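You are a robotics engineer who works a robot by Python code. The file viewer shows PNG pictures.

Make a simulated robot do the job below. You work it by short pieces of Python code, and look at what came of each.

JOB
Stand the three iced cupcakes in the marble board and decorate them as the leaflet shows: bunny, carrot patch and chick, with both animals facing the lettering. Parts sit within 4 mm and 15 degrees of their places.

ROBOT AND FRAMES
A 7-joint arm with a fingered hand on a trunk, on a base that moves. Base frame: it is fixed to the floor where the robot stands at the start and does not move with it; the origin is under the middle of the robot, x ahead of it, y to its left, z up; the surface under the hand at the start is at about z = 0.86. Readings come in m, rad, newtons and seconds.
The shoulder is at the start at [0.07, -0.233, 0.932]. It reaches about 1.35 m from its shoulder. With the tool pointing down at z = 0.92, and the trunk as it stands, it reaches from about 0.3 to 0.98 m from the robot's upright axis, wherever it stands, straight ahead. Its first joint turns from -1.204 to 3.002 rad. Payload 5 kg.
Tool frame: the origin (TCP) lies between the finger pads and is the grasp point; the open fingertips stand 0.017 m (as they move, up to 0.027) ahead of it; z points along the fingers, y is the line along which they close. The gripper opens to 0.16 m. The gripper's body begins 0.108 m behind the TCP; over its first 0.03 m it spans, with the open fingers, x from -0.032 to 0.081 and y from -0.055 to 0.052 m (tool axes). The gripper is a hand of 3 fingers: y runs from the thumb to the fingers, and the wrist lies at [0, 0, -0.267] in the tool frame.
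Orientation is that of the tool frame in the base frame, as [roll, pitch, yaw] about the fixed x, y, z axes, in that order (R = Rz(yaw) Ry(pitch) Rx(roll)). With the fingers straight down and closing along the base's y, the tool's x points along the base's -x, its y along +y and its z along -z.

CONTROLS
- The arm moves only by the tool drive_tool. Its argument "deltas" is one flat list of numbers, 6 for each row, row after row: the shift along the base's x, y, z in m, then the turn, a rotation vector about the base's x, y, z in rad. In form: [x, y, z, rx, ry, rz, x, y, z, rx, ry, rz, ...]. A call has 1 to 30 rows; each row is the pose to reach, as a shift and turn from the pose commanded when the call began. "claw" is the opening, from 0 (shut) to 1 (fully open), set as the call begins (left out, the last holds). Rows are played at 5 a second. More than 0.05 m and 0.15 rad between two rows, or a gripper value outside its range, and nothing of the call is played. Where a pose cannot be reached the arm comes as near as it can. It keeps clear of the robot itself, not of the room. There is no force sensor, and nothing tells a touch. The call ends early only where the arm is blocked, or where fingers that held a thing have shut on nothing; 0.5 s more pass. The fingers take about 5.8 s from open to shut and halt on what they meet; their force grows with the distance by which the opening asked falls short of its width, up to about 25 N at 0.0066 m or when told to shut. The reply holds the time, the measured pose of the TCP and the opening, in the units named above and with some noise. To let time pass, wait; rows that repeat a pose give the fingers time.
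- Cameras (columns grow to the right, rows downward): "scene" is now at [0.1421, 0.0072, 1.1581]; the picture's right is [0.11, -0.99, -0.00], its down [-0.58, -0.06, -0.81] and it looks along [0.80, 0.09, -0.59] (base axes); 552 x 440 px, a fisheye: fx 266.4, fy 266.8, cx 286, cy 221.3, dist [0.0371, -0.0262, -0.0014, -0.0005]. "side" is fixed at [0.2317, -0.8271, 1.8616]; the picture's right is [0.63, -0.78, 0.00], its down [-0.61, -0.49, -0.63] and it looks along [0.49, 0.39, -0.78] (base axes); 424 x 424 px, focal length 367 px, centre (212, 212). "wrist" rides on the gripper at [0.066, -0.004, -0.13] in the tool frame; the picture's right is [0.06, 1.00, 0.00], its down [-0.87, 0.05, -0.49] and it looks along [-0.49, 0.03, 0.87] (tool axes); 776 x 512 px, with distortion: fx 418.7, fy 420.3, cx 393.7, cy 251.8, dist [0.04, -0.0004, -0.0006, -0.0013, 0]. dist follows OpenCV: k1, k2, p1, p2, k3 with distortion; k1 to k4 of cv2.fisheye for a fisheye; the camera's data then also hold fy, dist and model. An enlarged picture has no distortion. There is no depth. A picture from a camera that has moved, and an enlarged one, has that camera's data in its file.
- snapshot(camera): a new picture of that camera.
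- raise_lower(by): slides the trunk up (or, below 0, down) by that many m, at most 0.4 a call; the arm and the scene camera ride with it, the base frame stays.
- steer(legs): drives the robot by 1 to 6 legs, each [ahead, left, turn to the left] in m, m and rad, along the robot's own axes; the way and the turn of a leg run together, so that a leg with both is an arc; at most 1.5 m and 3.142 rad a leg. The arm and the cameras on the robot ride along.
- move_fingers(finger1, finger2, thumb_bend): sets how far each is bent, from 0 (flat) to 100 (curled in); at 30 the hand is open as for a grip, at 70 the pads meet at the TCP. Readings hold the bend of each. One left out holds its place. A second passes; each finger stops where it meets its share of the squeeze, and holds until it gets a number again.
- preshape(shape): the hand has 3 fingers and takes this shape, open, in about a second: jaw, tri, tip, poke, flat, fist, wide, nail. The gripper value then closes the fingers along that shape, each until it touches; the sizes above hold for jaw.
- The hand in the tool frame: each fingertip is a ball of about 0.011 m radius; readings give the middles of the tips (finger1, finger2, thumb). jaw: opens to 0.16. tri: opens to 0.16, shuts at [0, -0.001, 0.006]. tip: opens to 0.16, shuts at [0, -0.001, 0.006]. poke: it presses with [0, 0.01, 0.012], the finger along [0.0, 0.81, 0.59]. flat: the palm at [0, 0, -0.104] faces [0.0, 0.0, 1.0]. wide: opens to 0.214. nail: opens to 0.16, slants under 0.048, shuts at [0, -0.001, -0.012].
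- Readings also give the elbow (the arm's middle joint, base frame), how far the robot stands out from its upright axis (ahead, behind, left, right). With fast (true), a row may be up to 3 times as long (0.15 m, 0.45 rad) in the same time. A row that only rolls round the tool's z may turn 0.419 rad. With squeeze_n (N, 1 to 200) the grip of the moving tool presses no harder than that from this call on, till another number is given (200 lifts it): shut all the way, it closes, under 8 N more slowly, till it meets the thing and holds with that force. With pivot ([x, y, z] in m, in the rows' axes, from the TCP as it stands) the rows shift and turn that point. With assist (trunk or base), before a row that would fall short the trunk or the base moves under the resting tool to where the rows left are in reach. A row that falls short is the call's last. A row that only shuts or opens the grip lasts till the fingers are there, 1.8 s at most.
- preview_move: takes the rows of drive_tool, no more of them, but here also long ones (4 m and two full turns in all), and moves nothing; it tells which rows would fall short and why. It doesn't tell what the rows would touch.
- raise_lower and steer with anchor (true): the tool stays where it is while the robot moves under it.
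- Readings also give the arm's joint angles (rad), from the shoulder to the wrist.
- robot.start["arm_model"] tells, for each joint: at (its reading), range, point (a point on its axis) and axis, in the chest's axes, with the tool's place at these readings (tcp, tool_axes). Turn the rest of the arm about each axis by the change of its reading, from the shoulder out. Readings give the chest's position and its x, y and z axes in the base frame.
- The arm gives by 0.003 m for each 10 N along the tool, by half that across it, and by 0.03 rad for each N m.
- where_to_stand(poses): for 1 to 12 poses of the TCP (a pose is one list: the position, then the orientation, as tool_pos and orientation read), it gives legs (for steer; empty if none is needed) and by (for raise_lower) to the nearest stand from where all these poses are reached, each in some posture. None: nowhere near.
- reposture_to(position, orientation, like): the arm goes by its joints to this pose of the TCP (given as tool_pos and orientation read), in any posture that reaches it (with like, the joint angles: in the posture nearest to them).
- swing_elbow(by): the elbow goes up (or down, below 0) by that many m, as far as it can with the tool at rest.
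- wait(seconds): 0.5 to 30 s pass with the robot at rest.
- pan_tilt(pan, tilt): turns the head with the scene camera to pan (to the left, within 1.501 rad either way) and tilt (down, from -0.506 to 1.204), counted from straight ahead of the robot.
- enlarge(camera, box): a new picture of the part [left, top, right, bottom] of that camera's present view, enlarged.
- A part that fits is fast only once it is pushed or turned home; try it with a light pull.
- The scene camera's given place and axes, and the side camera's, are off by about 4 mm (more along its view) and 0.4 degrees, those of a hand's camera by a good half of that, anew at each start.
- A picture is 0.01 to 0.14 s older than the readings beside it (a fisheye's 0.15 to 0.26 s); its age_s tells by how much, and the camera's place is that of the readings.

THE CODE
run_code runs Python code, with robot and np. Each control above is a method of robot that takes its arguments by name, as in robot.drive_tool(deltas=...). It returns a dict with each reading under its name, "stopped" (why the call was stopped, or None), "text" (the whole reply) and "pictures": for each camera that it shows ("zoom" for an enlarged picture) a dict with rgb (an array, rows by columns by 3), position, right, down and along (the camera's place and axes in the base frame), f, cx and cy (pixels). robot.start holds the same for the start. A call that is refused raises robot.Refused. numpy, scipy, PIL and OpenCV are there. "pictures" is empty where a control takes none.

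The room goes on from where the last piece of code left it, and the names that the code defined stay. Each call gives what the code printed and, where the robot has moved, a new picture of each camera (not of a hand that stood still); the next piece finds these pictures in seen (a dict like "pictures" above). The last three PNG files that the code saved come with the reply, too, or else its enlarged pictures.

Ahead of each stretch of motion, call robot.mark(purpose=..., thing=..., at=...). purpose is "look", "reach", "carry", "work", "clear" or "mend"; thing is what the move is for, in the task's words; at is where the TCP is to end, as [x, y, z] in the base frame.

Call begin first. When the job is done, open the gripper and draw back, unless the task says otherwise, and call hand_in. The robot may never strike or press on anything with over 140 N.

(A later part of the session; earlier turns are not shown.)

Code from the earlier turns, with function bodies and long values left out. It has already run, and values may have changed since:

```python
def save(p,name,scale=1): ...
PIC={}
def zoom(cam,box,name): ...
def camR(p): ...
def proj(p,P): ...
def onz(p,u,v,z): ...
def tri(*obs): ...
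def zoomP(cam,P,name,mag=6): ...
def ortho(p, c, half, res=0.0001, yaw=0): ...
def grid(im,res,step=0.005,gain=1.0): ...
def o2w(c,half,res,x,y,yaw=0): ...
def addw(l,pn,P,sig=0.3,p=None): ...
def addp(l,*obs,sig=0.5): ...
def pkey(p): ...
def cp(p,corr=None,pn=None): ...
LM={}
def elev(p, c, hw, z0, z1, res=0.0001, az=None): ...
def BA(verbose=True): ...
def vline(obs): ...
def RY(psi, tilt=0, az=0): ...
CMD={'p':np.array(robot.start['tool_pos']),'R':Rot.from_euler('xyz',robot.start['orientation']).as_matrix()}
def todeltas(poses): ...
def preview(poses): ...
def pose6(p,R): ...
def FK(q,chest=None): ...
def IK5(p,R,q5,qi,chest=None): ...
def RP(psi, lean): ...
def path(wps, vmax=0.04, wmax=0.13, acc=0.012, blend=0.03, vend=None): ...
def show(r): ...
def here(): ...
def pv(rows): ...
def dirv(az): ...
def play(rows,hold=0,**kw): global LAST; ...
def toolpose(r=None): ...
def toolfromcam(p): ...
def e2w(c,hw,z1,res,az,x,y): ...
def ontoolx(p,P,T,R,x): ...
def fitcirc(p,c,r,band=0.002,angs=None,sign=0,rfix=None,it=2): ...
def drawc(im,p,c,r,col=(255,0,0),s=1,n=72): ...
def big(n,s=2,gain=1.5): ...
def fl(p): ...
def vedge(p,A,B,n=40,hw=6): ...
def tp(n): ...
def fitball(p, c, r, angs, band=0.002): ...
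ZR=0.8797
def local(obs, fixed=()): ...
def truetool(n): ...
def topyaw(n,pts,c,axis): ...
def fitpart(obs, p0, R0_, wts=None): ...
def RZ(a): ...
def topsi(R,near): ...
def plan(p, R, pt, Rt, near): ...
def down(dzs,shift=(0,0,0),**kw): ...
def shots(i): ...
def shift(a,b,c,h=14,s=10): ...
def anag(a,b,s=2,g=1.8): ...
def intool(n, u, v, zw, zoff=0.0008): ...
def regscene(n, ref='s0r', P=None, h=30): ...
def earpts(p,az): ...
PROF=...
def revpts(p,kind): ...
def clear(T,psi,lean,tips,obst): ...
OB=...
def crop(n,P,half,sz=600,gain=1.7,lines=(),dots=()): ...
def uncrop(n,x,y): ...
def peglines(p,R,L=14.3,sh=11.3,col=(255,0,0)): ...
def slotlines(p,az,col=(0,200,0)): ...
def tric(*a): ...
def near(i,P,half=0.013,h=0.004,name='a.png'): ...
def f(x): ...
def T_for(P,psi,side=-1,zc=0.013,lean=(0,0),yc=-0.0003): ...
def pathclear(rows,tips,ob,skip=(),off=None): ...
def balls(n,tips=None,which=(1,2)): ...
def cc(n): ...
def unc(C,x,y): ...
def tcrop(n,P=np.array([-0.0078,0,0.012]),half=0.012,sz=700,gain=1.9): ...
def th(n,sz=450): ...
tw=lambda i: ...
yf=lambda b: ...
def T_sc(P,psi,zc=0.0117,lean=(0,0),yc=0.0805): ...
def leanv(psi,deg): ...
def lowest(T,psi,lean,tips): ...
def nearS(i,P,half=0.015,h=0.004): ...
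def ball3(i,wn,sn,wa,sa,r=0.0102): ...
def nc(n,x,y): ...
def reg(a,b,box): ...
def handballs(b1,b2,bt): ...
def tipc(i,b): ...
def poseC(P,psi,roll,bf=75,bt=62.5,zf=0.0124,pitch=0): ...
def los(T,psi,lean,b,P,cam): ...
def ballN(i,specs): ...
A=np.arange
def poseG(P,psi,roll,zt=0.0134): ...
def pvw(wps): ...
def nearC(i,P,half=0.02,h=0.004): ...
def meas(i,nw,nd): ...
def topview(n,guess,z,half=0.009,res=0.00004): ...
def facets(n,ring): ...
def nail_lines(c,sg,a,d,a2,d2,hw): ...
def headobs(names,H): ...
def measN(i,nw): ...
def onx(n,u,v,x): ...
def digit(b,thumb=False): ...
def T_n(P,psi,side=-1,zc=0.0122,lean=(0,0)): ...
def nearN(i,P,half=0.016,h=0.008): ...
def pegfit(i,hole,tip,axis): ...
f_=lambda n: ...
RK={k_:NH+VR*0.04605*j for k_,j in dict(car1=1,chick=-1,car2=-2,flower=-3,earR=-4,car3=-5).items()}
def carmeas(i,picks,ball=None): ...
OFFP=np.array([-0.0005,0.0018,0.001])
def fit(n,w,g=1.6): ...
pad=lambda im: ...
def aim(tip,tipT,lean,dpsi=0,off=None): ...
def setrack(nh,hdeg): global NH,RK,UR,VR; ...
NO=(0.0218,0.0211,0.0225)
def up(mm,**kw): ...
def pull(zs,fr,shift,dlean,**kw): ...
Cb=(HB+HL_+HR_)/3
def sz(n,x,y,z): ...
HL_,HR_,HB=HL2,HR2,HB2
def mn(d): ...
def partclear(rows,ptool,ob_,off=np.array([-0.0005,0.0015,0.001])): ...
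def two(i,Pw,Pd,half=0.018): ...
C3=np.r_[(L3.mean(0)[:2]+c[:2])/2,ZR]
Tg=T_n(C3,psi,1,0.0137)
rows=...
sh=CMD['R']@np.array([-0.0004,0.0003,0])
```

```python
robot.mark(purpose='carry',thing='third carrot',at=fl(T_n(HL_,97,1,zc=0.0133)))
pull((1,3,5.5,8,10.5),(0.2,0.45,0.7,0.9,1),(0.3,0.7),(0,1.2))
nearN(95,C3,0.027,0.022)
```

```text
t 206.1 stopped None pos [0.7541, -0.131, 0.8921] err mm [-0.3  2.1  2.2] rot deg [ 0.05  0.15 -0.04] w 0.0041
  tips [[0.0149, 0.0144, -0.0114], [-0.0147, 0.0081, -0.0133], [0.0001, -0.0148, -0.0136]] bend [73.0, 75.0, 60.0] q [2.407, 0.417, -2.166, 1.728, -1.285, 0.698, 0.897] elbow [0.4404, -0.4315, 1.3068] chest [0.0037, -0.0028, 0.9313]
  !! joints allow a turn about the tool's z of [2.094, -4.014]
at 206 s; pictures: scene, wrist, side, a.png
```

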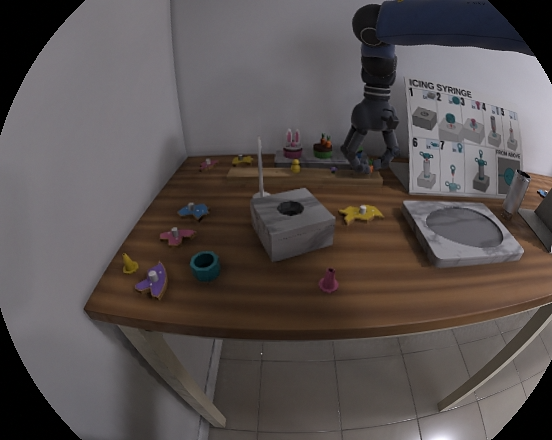

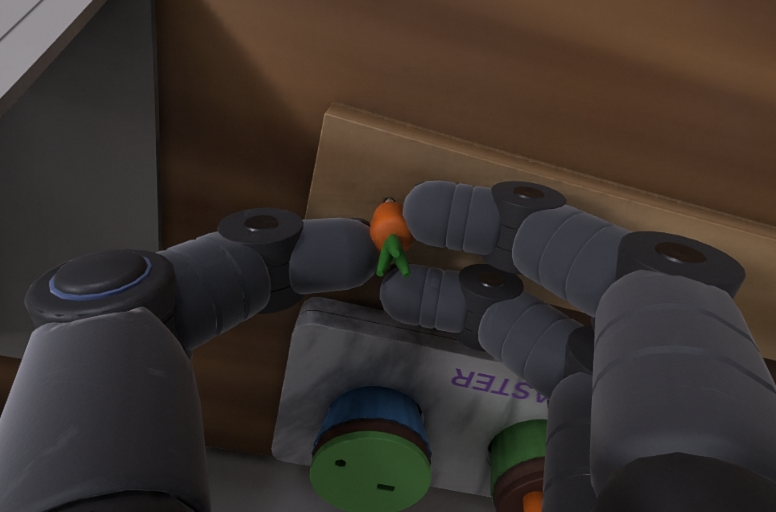

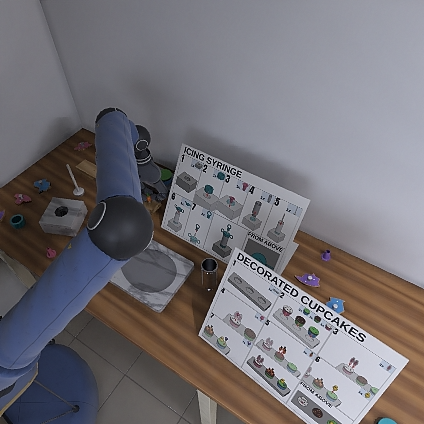

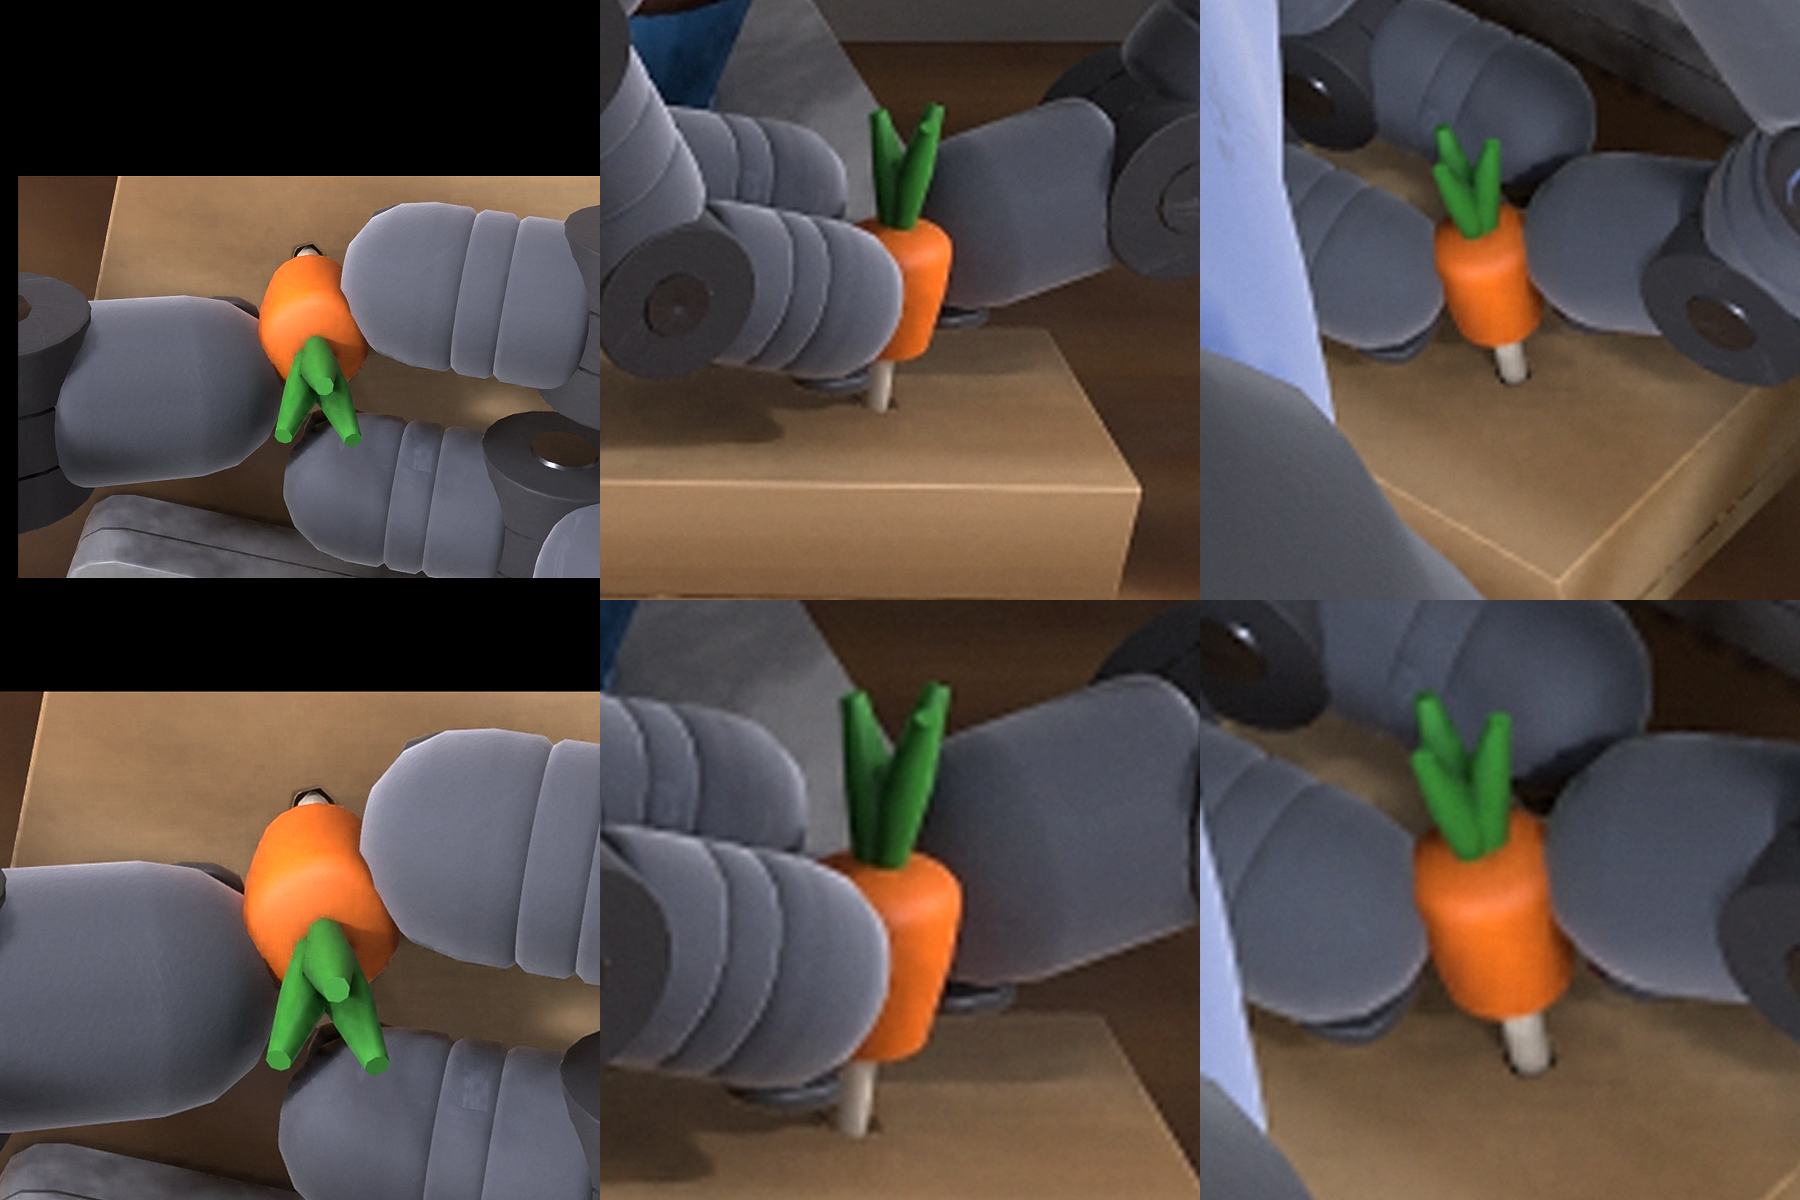

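```python
OB.pop('car3',None)
ct,cw=carmeas(95,{'w':[(376,1066),(278,1060),(337,989)],'s':[(853,696),(937,689),(926,718)],'d':[(1425,698),(1500,721),(1420,760)]})
T_,R_=truetool('w95'); ax=cw-np.array([0.7466,-0.1350,0.8785]); print('lean',np.degrees(ax[:2]/ax[2]),'in tool',np.degrees((R_.T@ax)[:2]/ax[2]))
G3=(0.0144,0.0081,0.0148)
base_t=np.array([0.0078,-0.0008,0.0013])
psi=97; ln=(2.0,0.2); Tf=HL_-RP(psi,ln)@base_t; hov=Tf+[0,0,0.0185]-OFFP
for ps in (91,94,97,100,103): print(ps,clear(HL_-RP(ps,ln)@base_t,ps,ln,G3,OB))
p0=CMD['p'].copy()
rows=path([(p0+[0,0,0.026],16,(0,1.0)),(hov-dirv(7)*0.072+[0,0,0.008],94,ln),(hov,psi,ln)],vmax=0.028,acc=0.005,blend=(0.016,0.04))
print(pathclear(rows,G3,OB,off=OFFP)); print(partclear(rows,base_t+[0,0,0.014],OB)); pv(rows)
print(np.round(rows,4))
```

```text
res mm [0.02 0.01 0.01 0.05 0.09 0.04 0.05 0.11 0.01]
leaf centre [ 0.7474 -0.1313  0.9215] az [  73.4  -44.7 -166.9] z [0.9212 0.9215 0.9218] off [-0.0007  0.0019  0.0014]
in tool [ 0.0063  0.0012 -0.0302] {}
lean [1.049  4.9432] in tool [-1.9492  3.5406]
91 {'wall': (11.1, 'thPIP'), 'bunny': (17.3, 'f2nail'), 'brown': (0.6, 'thnail'), 'carB': (2.0, 'thdistal'), 'carR': (6.9, 'f1distal')}
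94 {'wall': (11.6, 'thprox'), 'bunny': (17.7, 'f2nail'), 'brown': (0.3, 'f1nail'), 'carB': (3.1, 'thdistal'), 'carR': (6.1, 'f1distal')}
97 {'wall': (12.0, 'thprox'), 'bunny': (18.4, 'f2nail'), 'brown': (0.7, 'f1nail'), 'carB': (4.2, 'thdistal'), 'carR': (5.3, 'f1distal')}
100 {'wall': (12.5, 'thPIP'), 'bunny': (19.1, 'f2nail'), 'brown': (0.3, 'f1nail'), 'carB': (5.2, 'thdistal'), 'carR': (4.4, 'f1distal')}
103 {'wall': (12.5, 'thPIP'), 'bunny': (19.9, 'f2nail'), 'brown': (0.4, 'thnail'), 'carB': (6.1, 'thdistal'), 'carR': (3.5, 'f1distal')}
{'leaflet': (22.8, 'thPIP', 1), 'rack': (10.6, 'f2nail', 0), 'carR': (6.8, 'f1distal', 18), 'carB': (2.6, 'thDIP', 15), 'brown': (18.0, 'thnail', 18), 'wall': (12.0, 'thprox', 18)}
{'rack': (1.3, 0), 'brown': (5.0, 17), 'carR': (18.3, 18), 'carB': (18.9, 18)}
19 rows: every row is in reach
[[ 0.7544 -0.1331  0.8937 16.      0.      1.1707]
 [ 0.7544 -0.1331  0.9023 16.      0.      1.1047]
 [ 0.7548 -0.1304  0.9147 17.7291  0.0443  0.9954]
 [ 0.7557 -0.1227  0.9177 22.5436  0.1678  0.9329]
 [ 0.757  -0.1129  0.9193 28.6252  0.3237  0.8705]
 [ 0.7584 -0.1015  0.9212 35.7205  0.5057  0.7977]
 [ 0.7599 -0.0902  0.9232 42.8158  0.6876  0.725 ]
 [ 0.7614 -0.0788  0.9251 49.911   0.8695  0.6522]
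 [ 0.7628 -0.0674  0.927  57.0063  1.0514  0.5794]
 [ 0.7643 -0.0561  0.9289 64.1016  1.2334  0.5067]
 [ 0.7657 -0.0447  0.9309 71.1969  1.4153  0.4339]
 [ 0.7672 -0.0333  0.9328 78.2921  1.5972  0.3611]
 [ 0.769  -0.022   0.9347 85.3874  1.7788  0.2885]
 [ 0.7814 -0.01    0.9352 92.4408  1.9477  0.2209]
 [ 0.8024 -0.0043  0.9334 95.2905  1.9986  0.2005]
 [ 0.8193 -0.0022  0.9316 96.0529  2.      0.2   ]
 [ 0.8315 -0.0007  0.9302 96.5659  2.      0.2   ]
 [ 0.839   0.0003  0.9293 96.8816  2.      0.2   ]
 [ 0.8419  0.0006  0.929  97.      2.      0.2   ]]
at 206 s; pictures: scene, wrist, side
```

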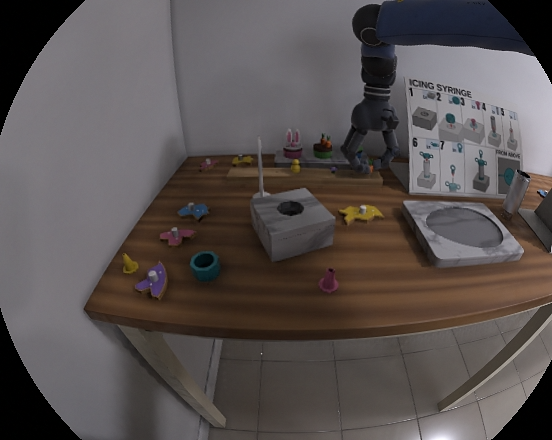

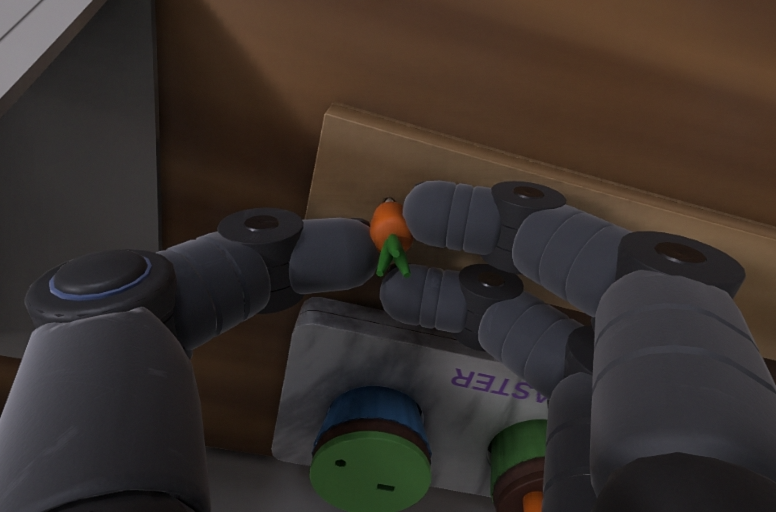

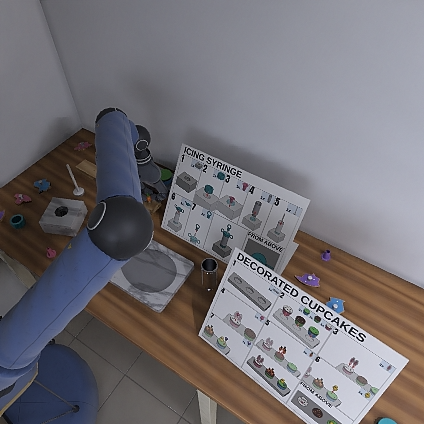

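```python
psi=98; ln=(2.5,-1.0); base_t=np.array([0.0074,-0.0007,0.0020]); Tf=HL_-RP(psi,ln)@base_t; hov=Tf+[0,0,0.0185]-np.array([-0.0005,0.0008,0.001])
rows=path([(p0+[0,0,0.026],16,(0,1.0)),(hov-dirv(-6)*0.068+[0,0,0.016],94,ln),(hov,psi,ln)],vmax=0.028,acc=0.005,blend=(0.016,0.04))
pc=pathclear(rows,G3,OB,off=OFFP); print(pc); print(partclear(rows,base_t+[0,0,0.014],OB))
if pv(rows) and min(v[0] for v in pc.values())>4.5:
    robot.mark(purpose='carry',thing='third carrot',at=fl(Tf))
    play(rows)
    nearN(96,HL_,0.018,0.010)
    two(96,HL_+[0.006,-0.003,0.040],HL_+[0.008,-0.008,0.042],0.027)
```

```text
{'leaflet': (22.8, 'thPIP', 1), 'rack': (10.6, 'f2nail', 0), 'carR': (6.5, 'f1distal', 18), 'carB': (6.2, 'thDIP', 17), 'brown': (18.6, 'thnail', 18), 'wall': (11.5, 'thprox', 18)}
{'rack': (1.4, 0), 'brown': (4.8, 18), 'carR': (19.6, 18), 'carB': (19.6, 18)}
19 rows: every row is in reach
t 210.3 stopped None pos [0.8417, 0.0024, 0.9296] err mm [-0.2  1.3 -0.3] rot deg [ 0.39 -0.07 -0.31] w 0.0037
  tips [[0.0151, 0.0141, -0.0105], [-0.0147, 0.0081, -0.0133], [0.0001, -0.0148, -0.0136]] bend [73.0, 75.0, 60.0] q [2.4, 0.086, -2.323, 1.344, -1.145, 0.986, -0.564] elbow [0.4683, -0.2543, 1.3298] chest [0.0059, -0.0014, 0.9317]
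  !! joints allow a turn about the tool's z of [3.665, -2.618]
at 210 s; pictures: scene, wrist, side, a.png, b.png
```

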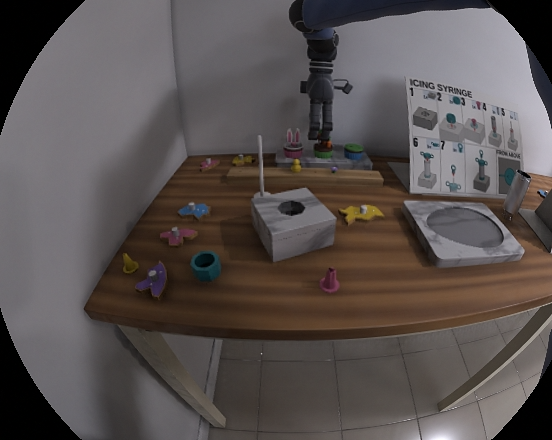

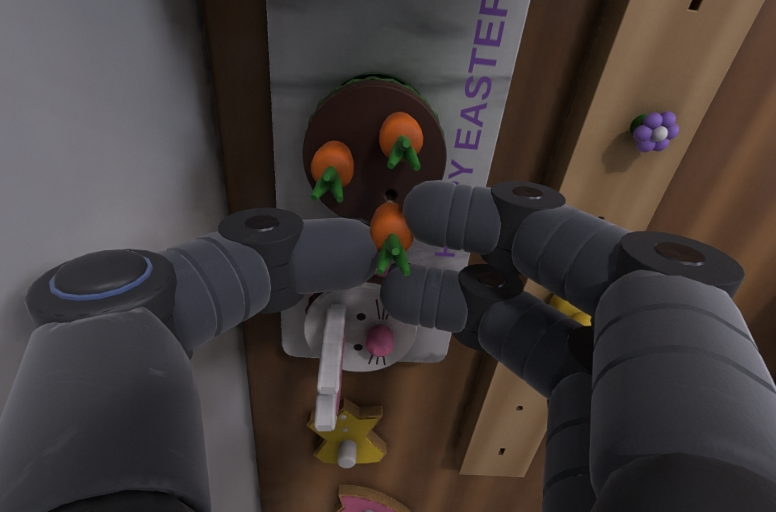

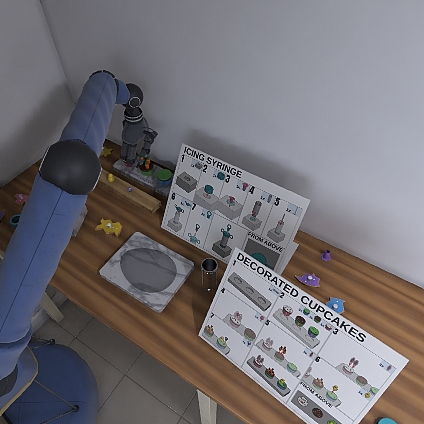

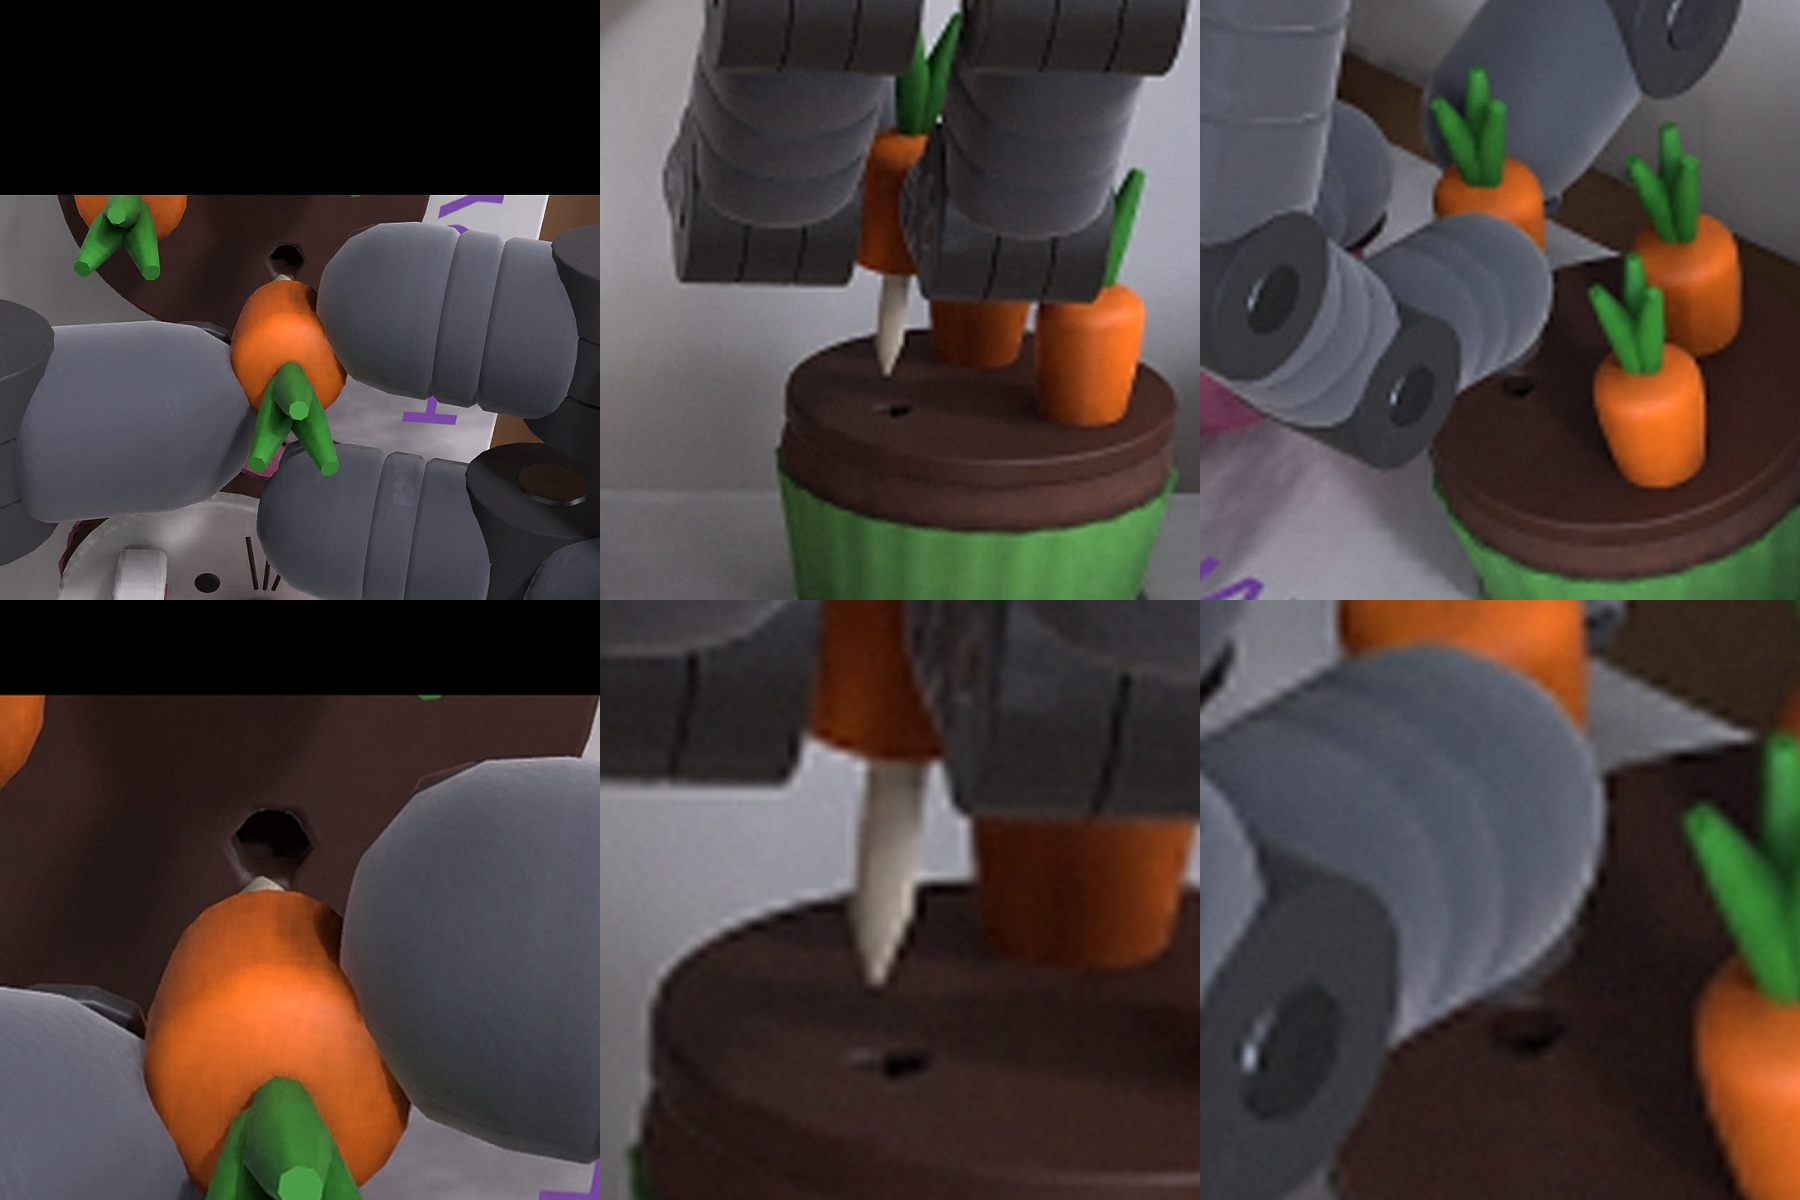

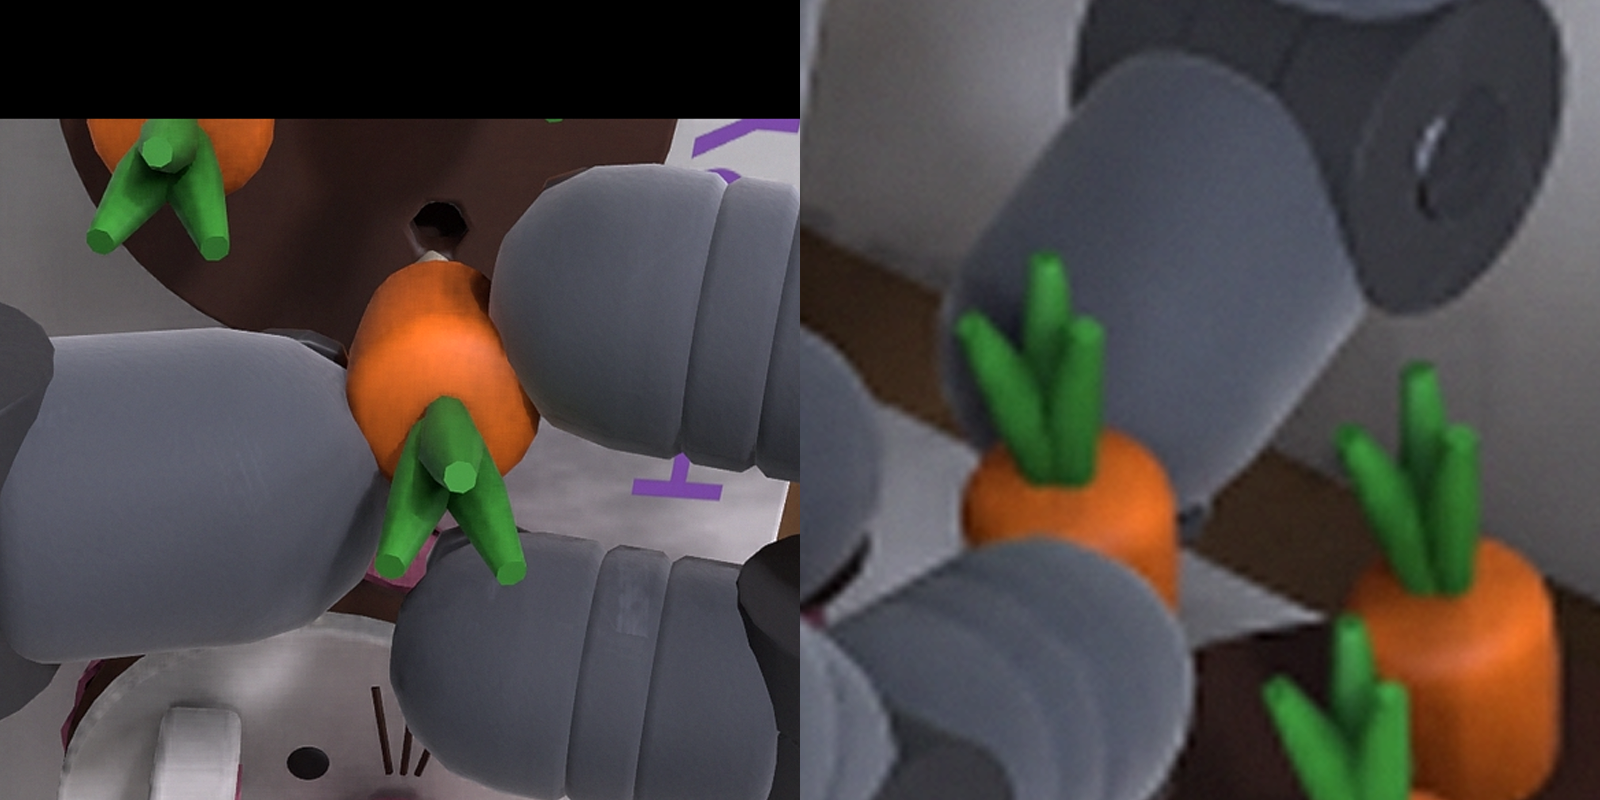

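```python
obs=[('hole',)+uncrop('w96',269,847),('hole',)+uncrop('s96',889,1060),('hole',)+uncrop('d96',1526,1029),('tip',)+uncrop('w96',261,880),('tip',)+uncrop('s96',877,985)]
for j,(a,b) in enumerate(zip([(460,477),(390,568),(511,573),(157,152),(101,241),(214,248)],[(1088,328),(1046,259),(971,322),(1462,437),(1420,370),(1352,434)])): obs+=[('L%d'%j,)+uncrop('W96',*a),('L%d'%j,)+uncrop('D96',*b)]
PIC['S96']=PIC['s96']; crop('S96',HL_+[0,0,0.015],0.04); obs.append(('L0',)+uncrop('S96',956,16))
X=local(obs); Ls=np.array([X['L%d'%j] for j in range(3)]); c=Ls.mean(0); ax=c-X['tip']; lean=np.degrees(np.arctan(ax[:2]/ax[2]))
print('hole',X['hole'],'tip-hole',np.round((X['tip']-X['hole'])*1e3,2),'len',np.linalg.norm(ax),'lean',lean,'az',np.round(np.degrees(np.arctan2(*(Ls-c)[:,1::-1].T)),1),'back',np.mean([X['L%d'%j] for j in (3,4,5)],0))
T_,R_=truetool('w96'); off=T_-CMD['p']; tip_t=R_.T@(X['tip']-T_); print('off',off,'tip in tool',tip_t,'leaves',R_.T@(c-T_))
tg=aim(X['tip'],X['hole']+[0,0,0.0012],lean*0.8,0,off); print(tg)
print(clear(tg[0]+off-[0,0,0.0155],tg[1],tg[2],G3,OB)); print(clear(tg[0]+off-[0,0,0.0155],tg[1],tg[2],NO,OB))
```

```text
res mm [0.12 0.44 0.35 0.01 0.04 0.11 0.33 0.05 0.2  0.01 0.03 0.03 0.14 0.01 0.05 0.02 0.07 0.39]
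hole [ 0.8439 -0.0045  0.9089] tip-hole [0.63 0.56 4.37] len 0.04772711175434121 lean [ 0.365 -1.908] az [-83.4  36.5 158.3] back [ 0.8667 -0.0155  0.941 ]
off [0.0017 0.0013 0.0005] tip in tool [ 0.0069 -0.0006  0.0169] leaves [ 0.0072  0.0011 -0.0308]
(array([0.8412, 0.001 , 0.9265]), np.float64(97.96924524898053), array([2.2079, 0.5255]))
{'wall': (10.2, 'thprox'), 'bunny': (18.3, 'f2nail'), 'brown': (0.5, 'thnail'), 'carB': (4.2, 'thdistal'), 'carR': (3.8, 'f1distal')}
{'wall': (6.7, 'thprox'), 'bunny': (24.0, 'f2nail'), 'brown': (0.6, 'thnail'), 'carB': (4.5, 'thdistal'), 'carR': (8.6, 'f1distal')}
at 210 s; pictures: none, as the robot has not moved
```

```python
play(path([tg],vmax=0.01,acc=0.003))
nearN(97,HL_,0.018,0.010)
```

```text
t 211.2 stopped None pos [0.8413, 0.0023, 0.9275] err mm [0.1 1.3 1. ] rot deg [ 0.05 -0.04 -0.02] w 0.0037
  tips [[0.0151, 0.0141, -0.0105], [-0.0147, 0.0081, -0.0133], [0.0001, -0.0148, -0.0136]] bend [73.0, 75.0, 60.0] q [2.403, 0.066, -2.335, 1.346, -1.154, 0.981, -0.571] elbow [0.4657, -0.2409, 1.3287] chest [0.0057, -0.0015, 0.9316]
  !! joints allow a turn about the tool's z of [3.665, -2.618]
at 211 s; pictures: scene, wrist, side, a.png
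```

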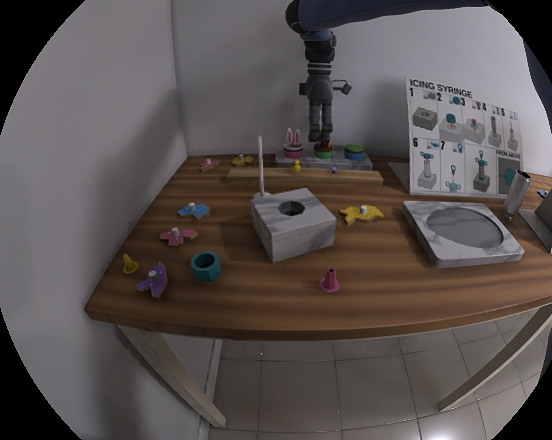

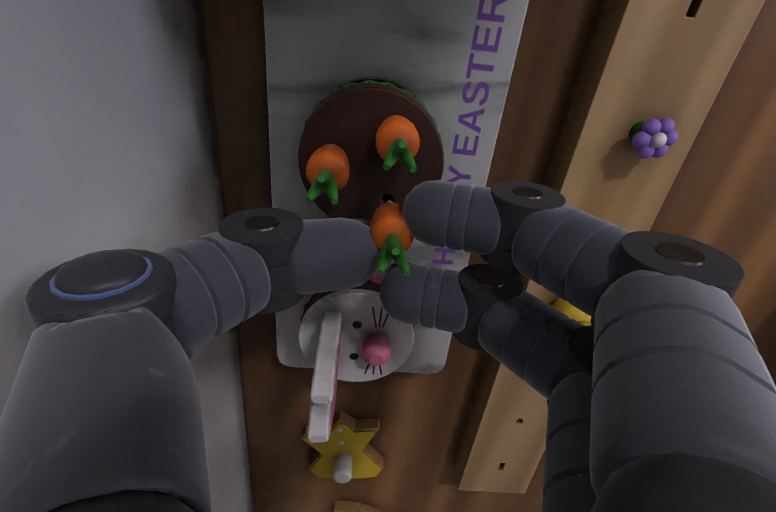

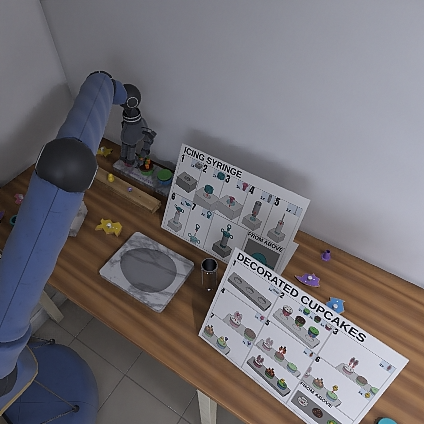

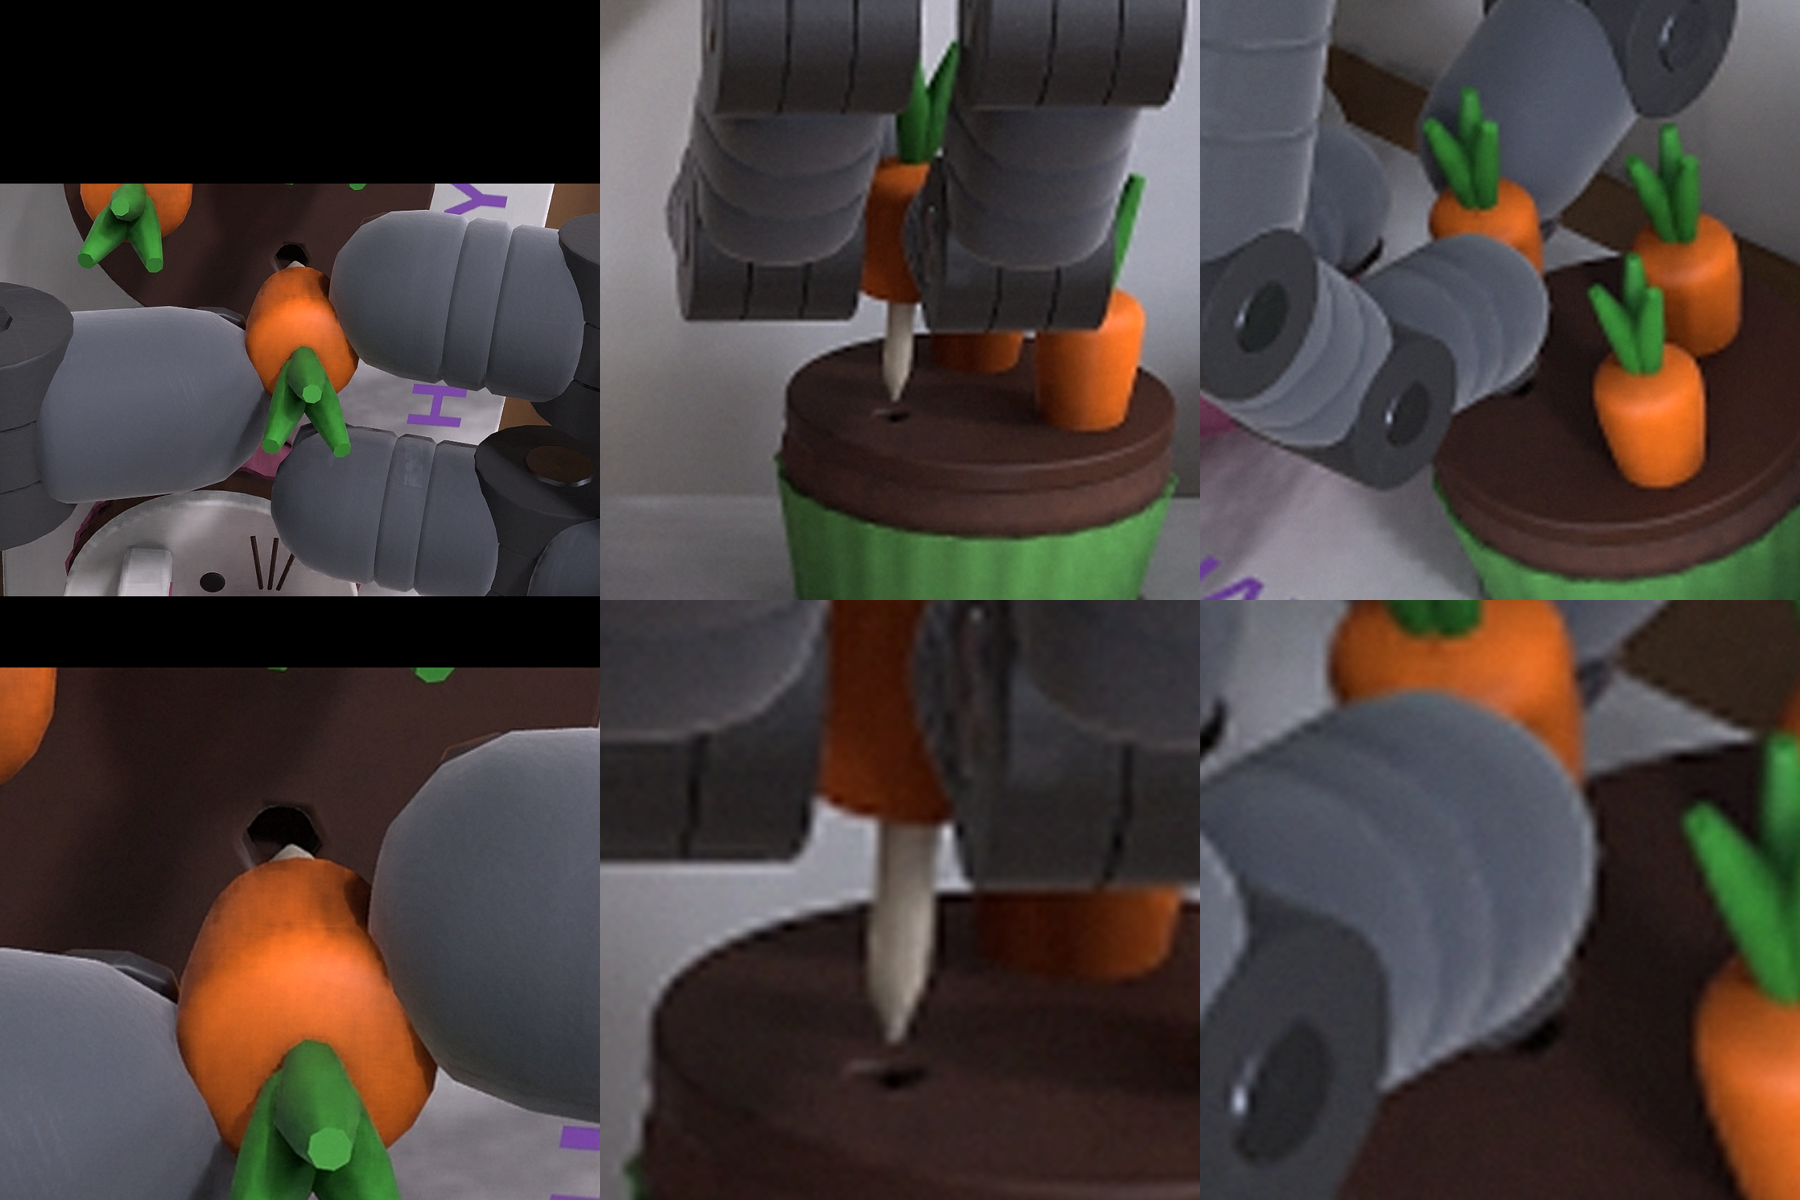

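```python
down((2,5,8.5,12,15,16.7),shift=(0.0005,0.0002,0))
nearN(98,HL_,0.027,0.018)
```

```text
t 212.8 stopped None pos [0.8418, 0.0026, 0.9106] err mm [0.1 1.4 0.8] rot deg [-0.07 -0.   -0.02] w 0.0036
  tips [[0.0148, 0.0137, -0.0122], [-0.0147, 0.0081, -0.0133], [0.0001, -0.0148, -0.0136]] bend [73.0, 75.0, 60.0] q [2.386, 0.075, -2.325, 1.361, -1.143, 0.953, -0.553] elbow [0.473, -0.246, 1.3235] chest [0.0059, -0.0013, 0.9316]
  !! joints allow a turn about the tool's z of [3.665, -2.618]
at 213 s; pictures: scene, wrist, side, a.png
```

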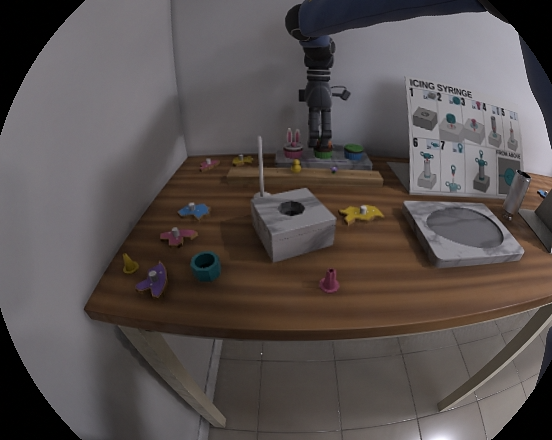

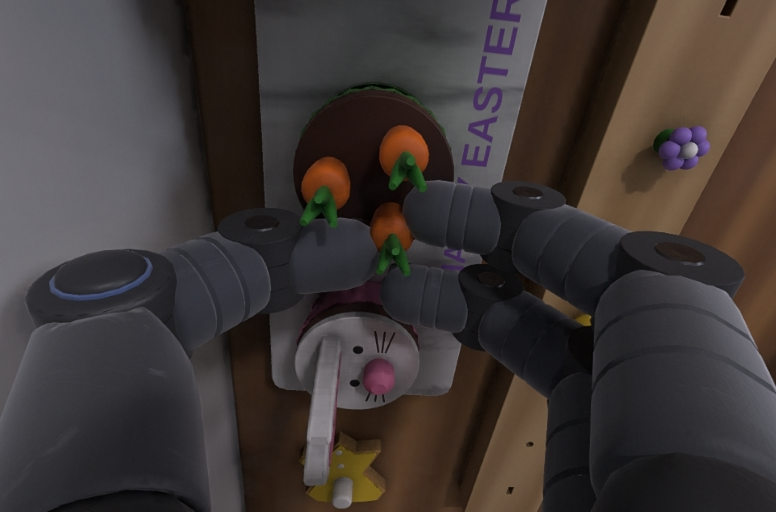

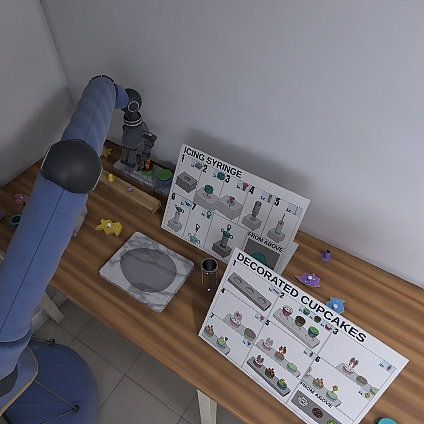

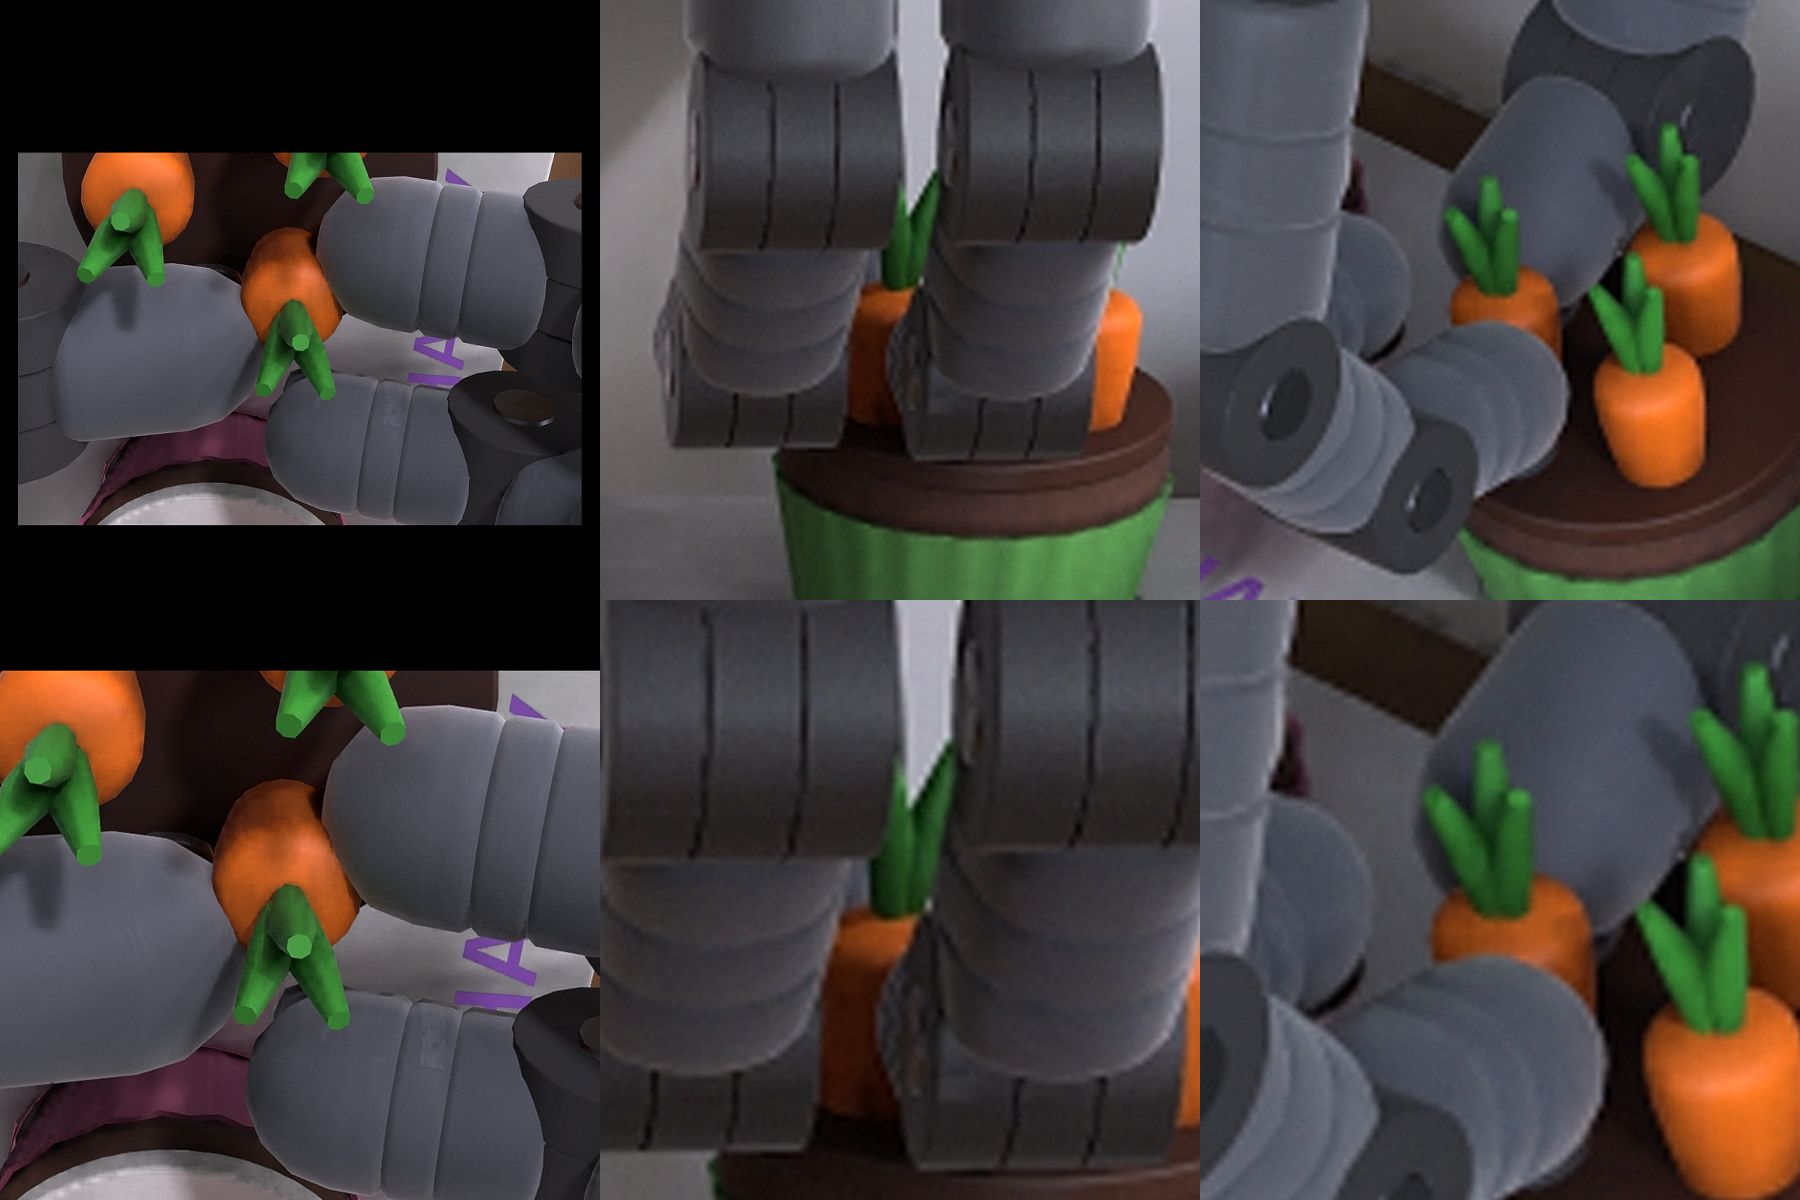

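```python
CH=RK['chick'].copy(); SL=LM['grnSlot'].copy(); FH=LM['grnS1'].copy()
zoomP('side',CH+[0,0,0.016],'d98c',16); zoomP('scene',CH+[0,0,0.016],'s98c',14)
ims=[crop(n,CH+[0,0,0.016],0.024,450,gain=1.8,dots=[(CH+[0,0,0.0255],(255,0,0))]) for n in('s98c','d98c','w85h','w89r')]
zoomP('side',SL,'d98g',14); zoomP('scene',SL,'s98g',12)
ims2=[crop(n,SL,0.008,450,gain=2.2,dots=[(SL,(255,0,0))]) for n in('s98g','d98g','w89g')]+[crop('w89g',FH,0.008,450,gain=2.2,dots=[(FH,(255,0,0))])]
save(np.vstack([np.hstack(ims),np.hstack(ims2)]),'a.png')
print(PROF['chick'],PROF['flower']); print([k for k in PIC if not k[1:].isdigit()])
```

```text
([0, 5, 10, 15, 19, 22, 26, 30, 34], [7, 11, 11.8, 10.5, 6.5, 7, 8, 7, 1]) ([0, 7, 9, 12, 15, 17], [4.5, 5, 7.5, 8.5, 7, 2])
['w0a', 'w0b', 's0r', 's0brown', 'd0brown', 's0left', 's0bun', 'd0bun', 's0grn', 'd0grn', 'w0hL', 's0hL', 'd0hL', 'w0hM', 's0hM', 'd0hM', 'w0hR', 's0hR', 'd0hR', 's0hand', 'side_mo', 'SC0', 's0earL', 'w0earL', 's0car1', 'w0car1', 's0nose', 'w0nose', 's0chick', 'w0chick', 's0car2', 'w0car2', 's0flower', 'w0flower', 's0earR', 'w0earR', 's0car3', 'w0car3', 'd0corner', 'w0wall', 'w1bun', 'w1grn', 's1hand', 'w2bun', 'w2fing', 'w3bun', 'w4M', 'w4nose', 'w5M', 'd6bun', 's6bun', 'w9R', 'w9L', 'w14ear', 'w16G', 'w16B', 's16G', 's16B', 'd16B', 'w16nose', 'w16chick', 'w16car2', 'w16flower', 'w16earR', 'w16car3', 'w17th', 'w17f', 's17b', 'd17b', 'w18G', 'w19b', 'w21b', 'w22b', 'w23b', 'w24b', 'w25b', 'w26b', 'w27b', 'w28b', 'w34b', 'w46b', 'w46c', 's46c', 'd46c', 'w47b', 's47b', 'w48b', 'w48c', 'w49b', 'w50b', 'w51b', 's51f', 's52p', 'w52p', 's58w', 'd58w', 'w65b', 'w65t', 'w65f', 'd65b', 's65b', 'w66b', 'd66b', 's66b', 'w71a', 'd71a', 's72car1', 'd72car1', 's72chick', 'd72chick', 's72car2', 'd72car2', 's72flower', 'd72flower', 's72car3',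 'd72car3', 'leafTop', 'leafAll', 's75r', 'd75r', 's75e', 'd75e', 'w75b', 's75b', 's78chick', 'd78chick', 's78car2', 'd78car2', 's78flower', 'd78flower', 's78car3', 'd78car3', 'ov', 'ov2', 'ovb', 'w85h', 'w85f', 'd85h', 'w88b', 'w89g', 'w89r', 'd91c', 's91c', 'd92b', 's92b', 'd98c', 's98c', 'd98g', 's98g']
at 213 s; pictures: a.png
```

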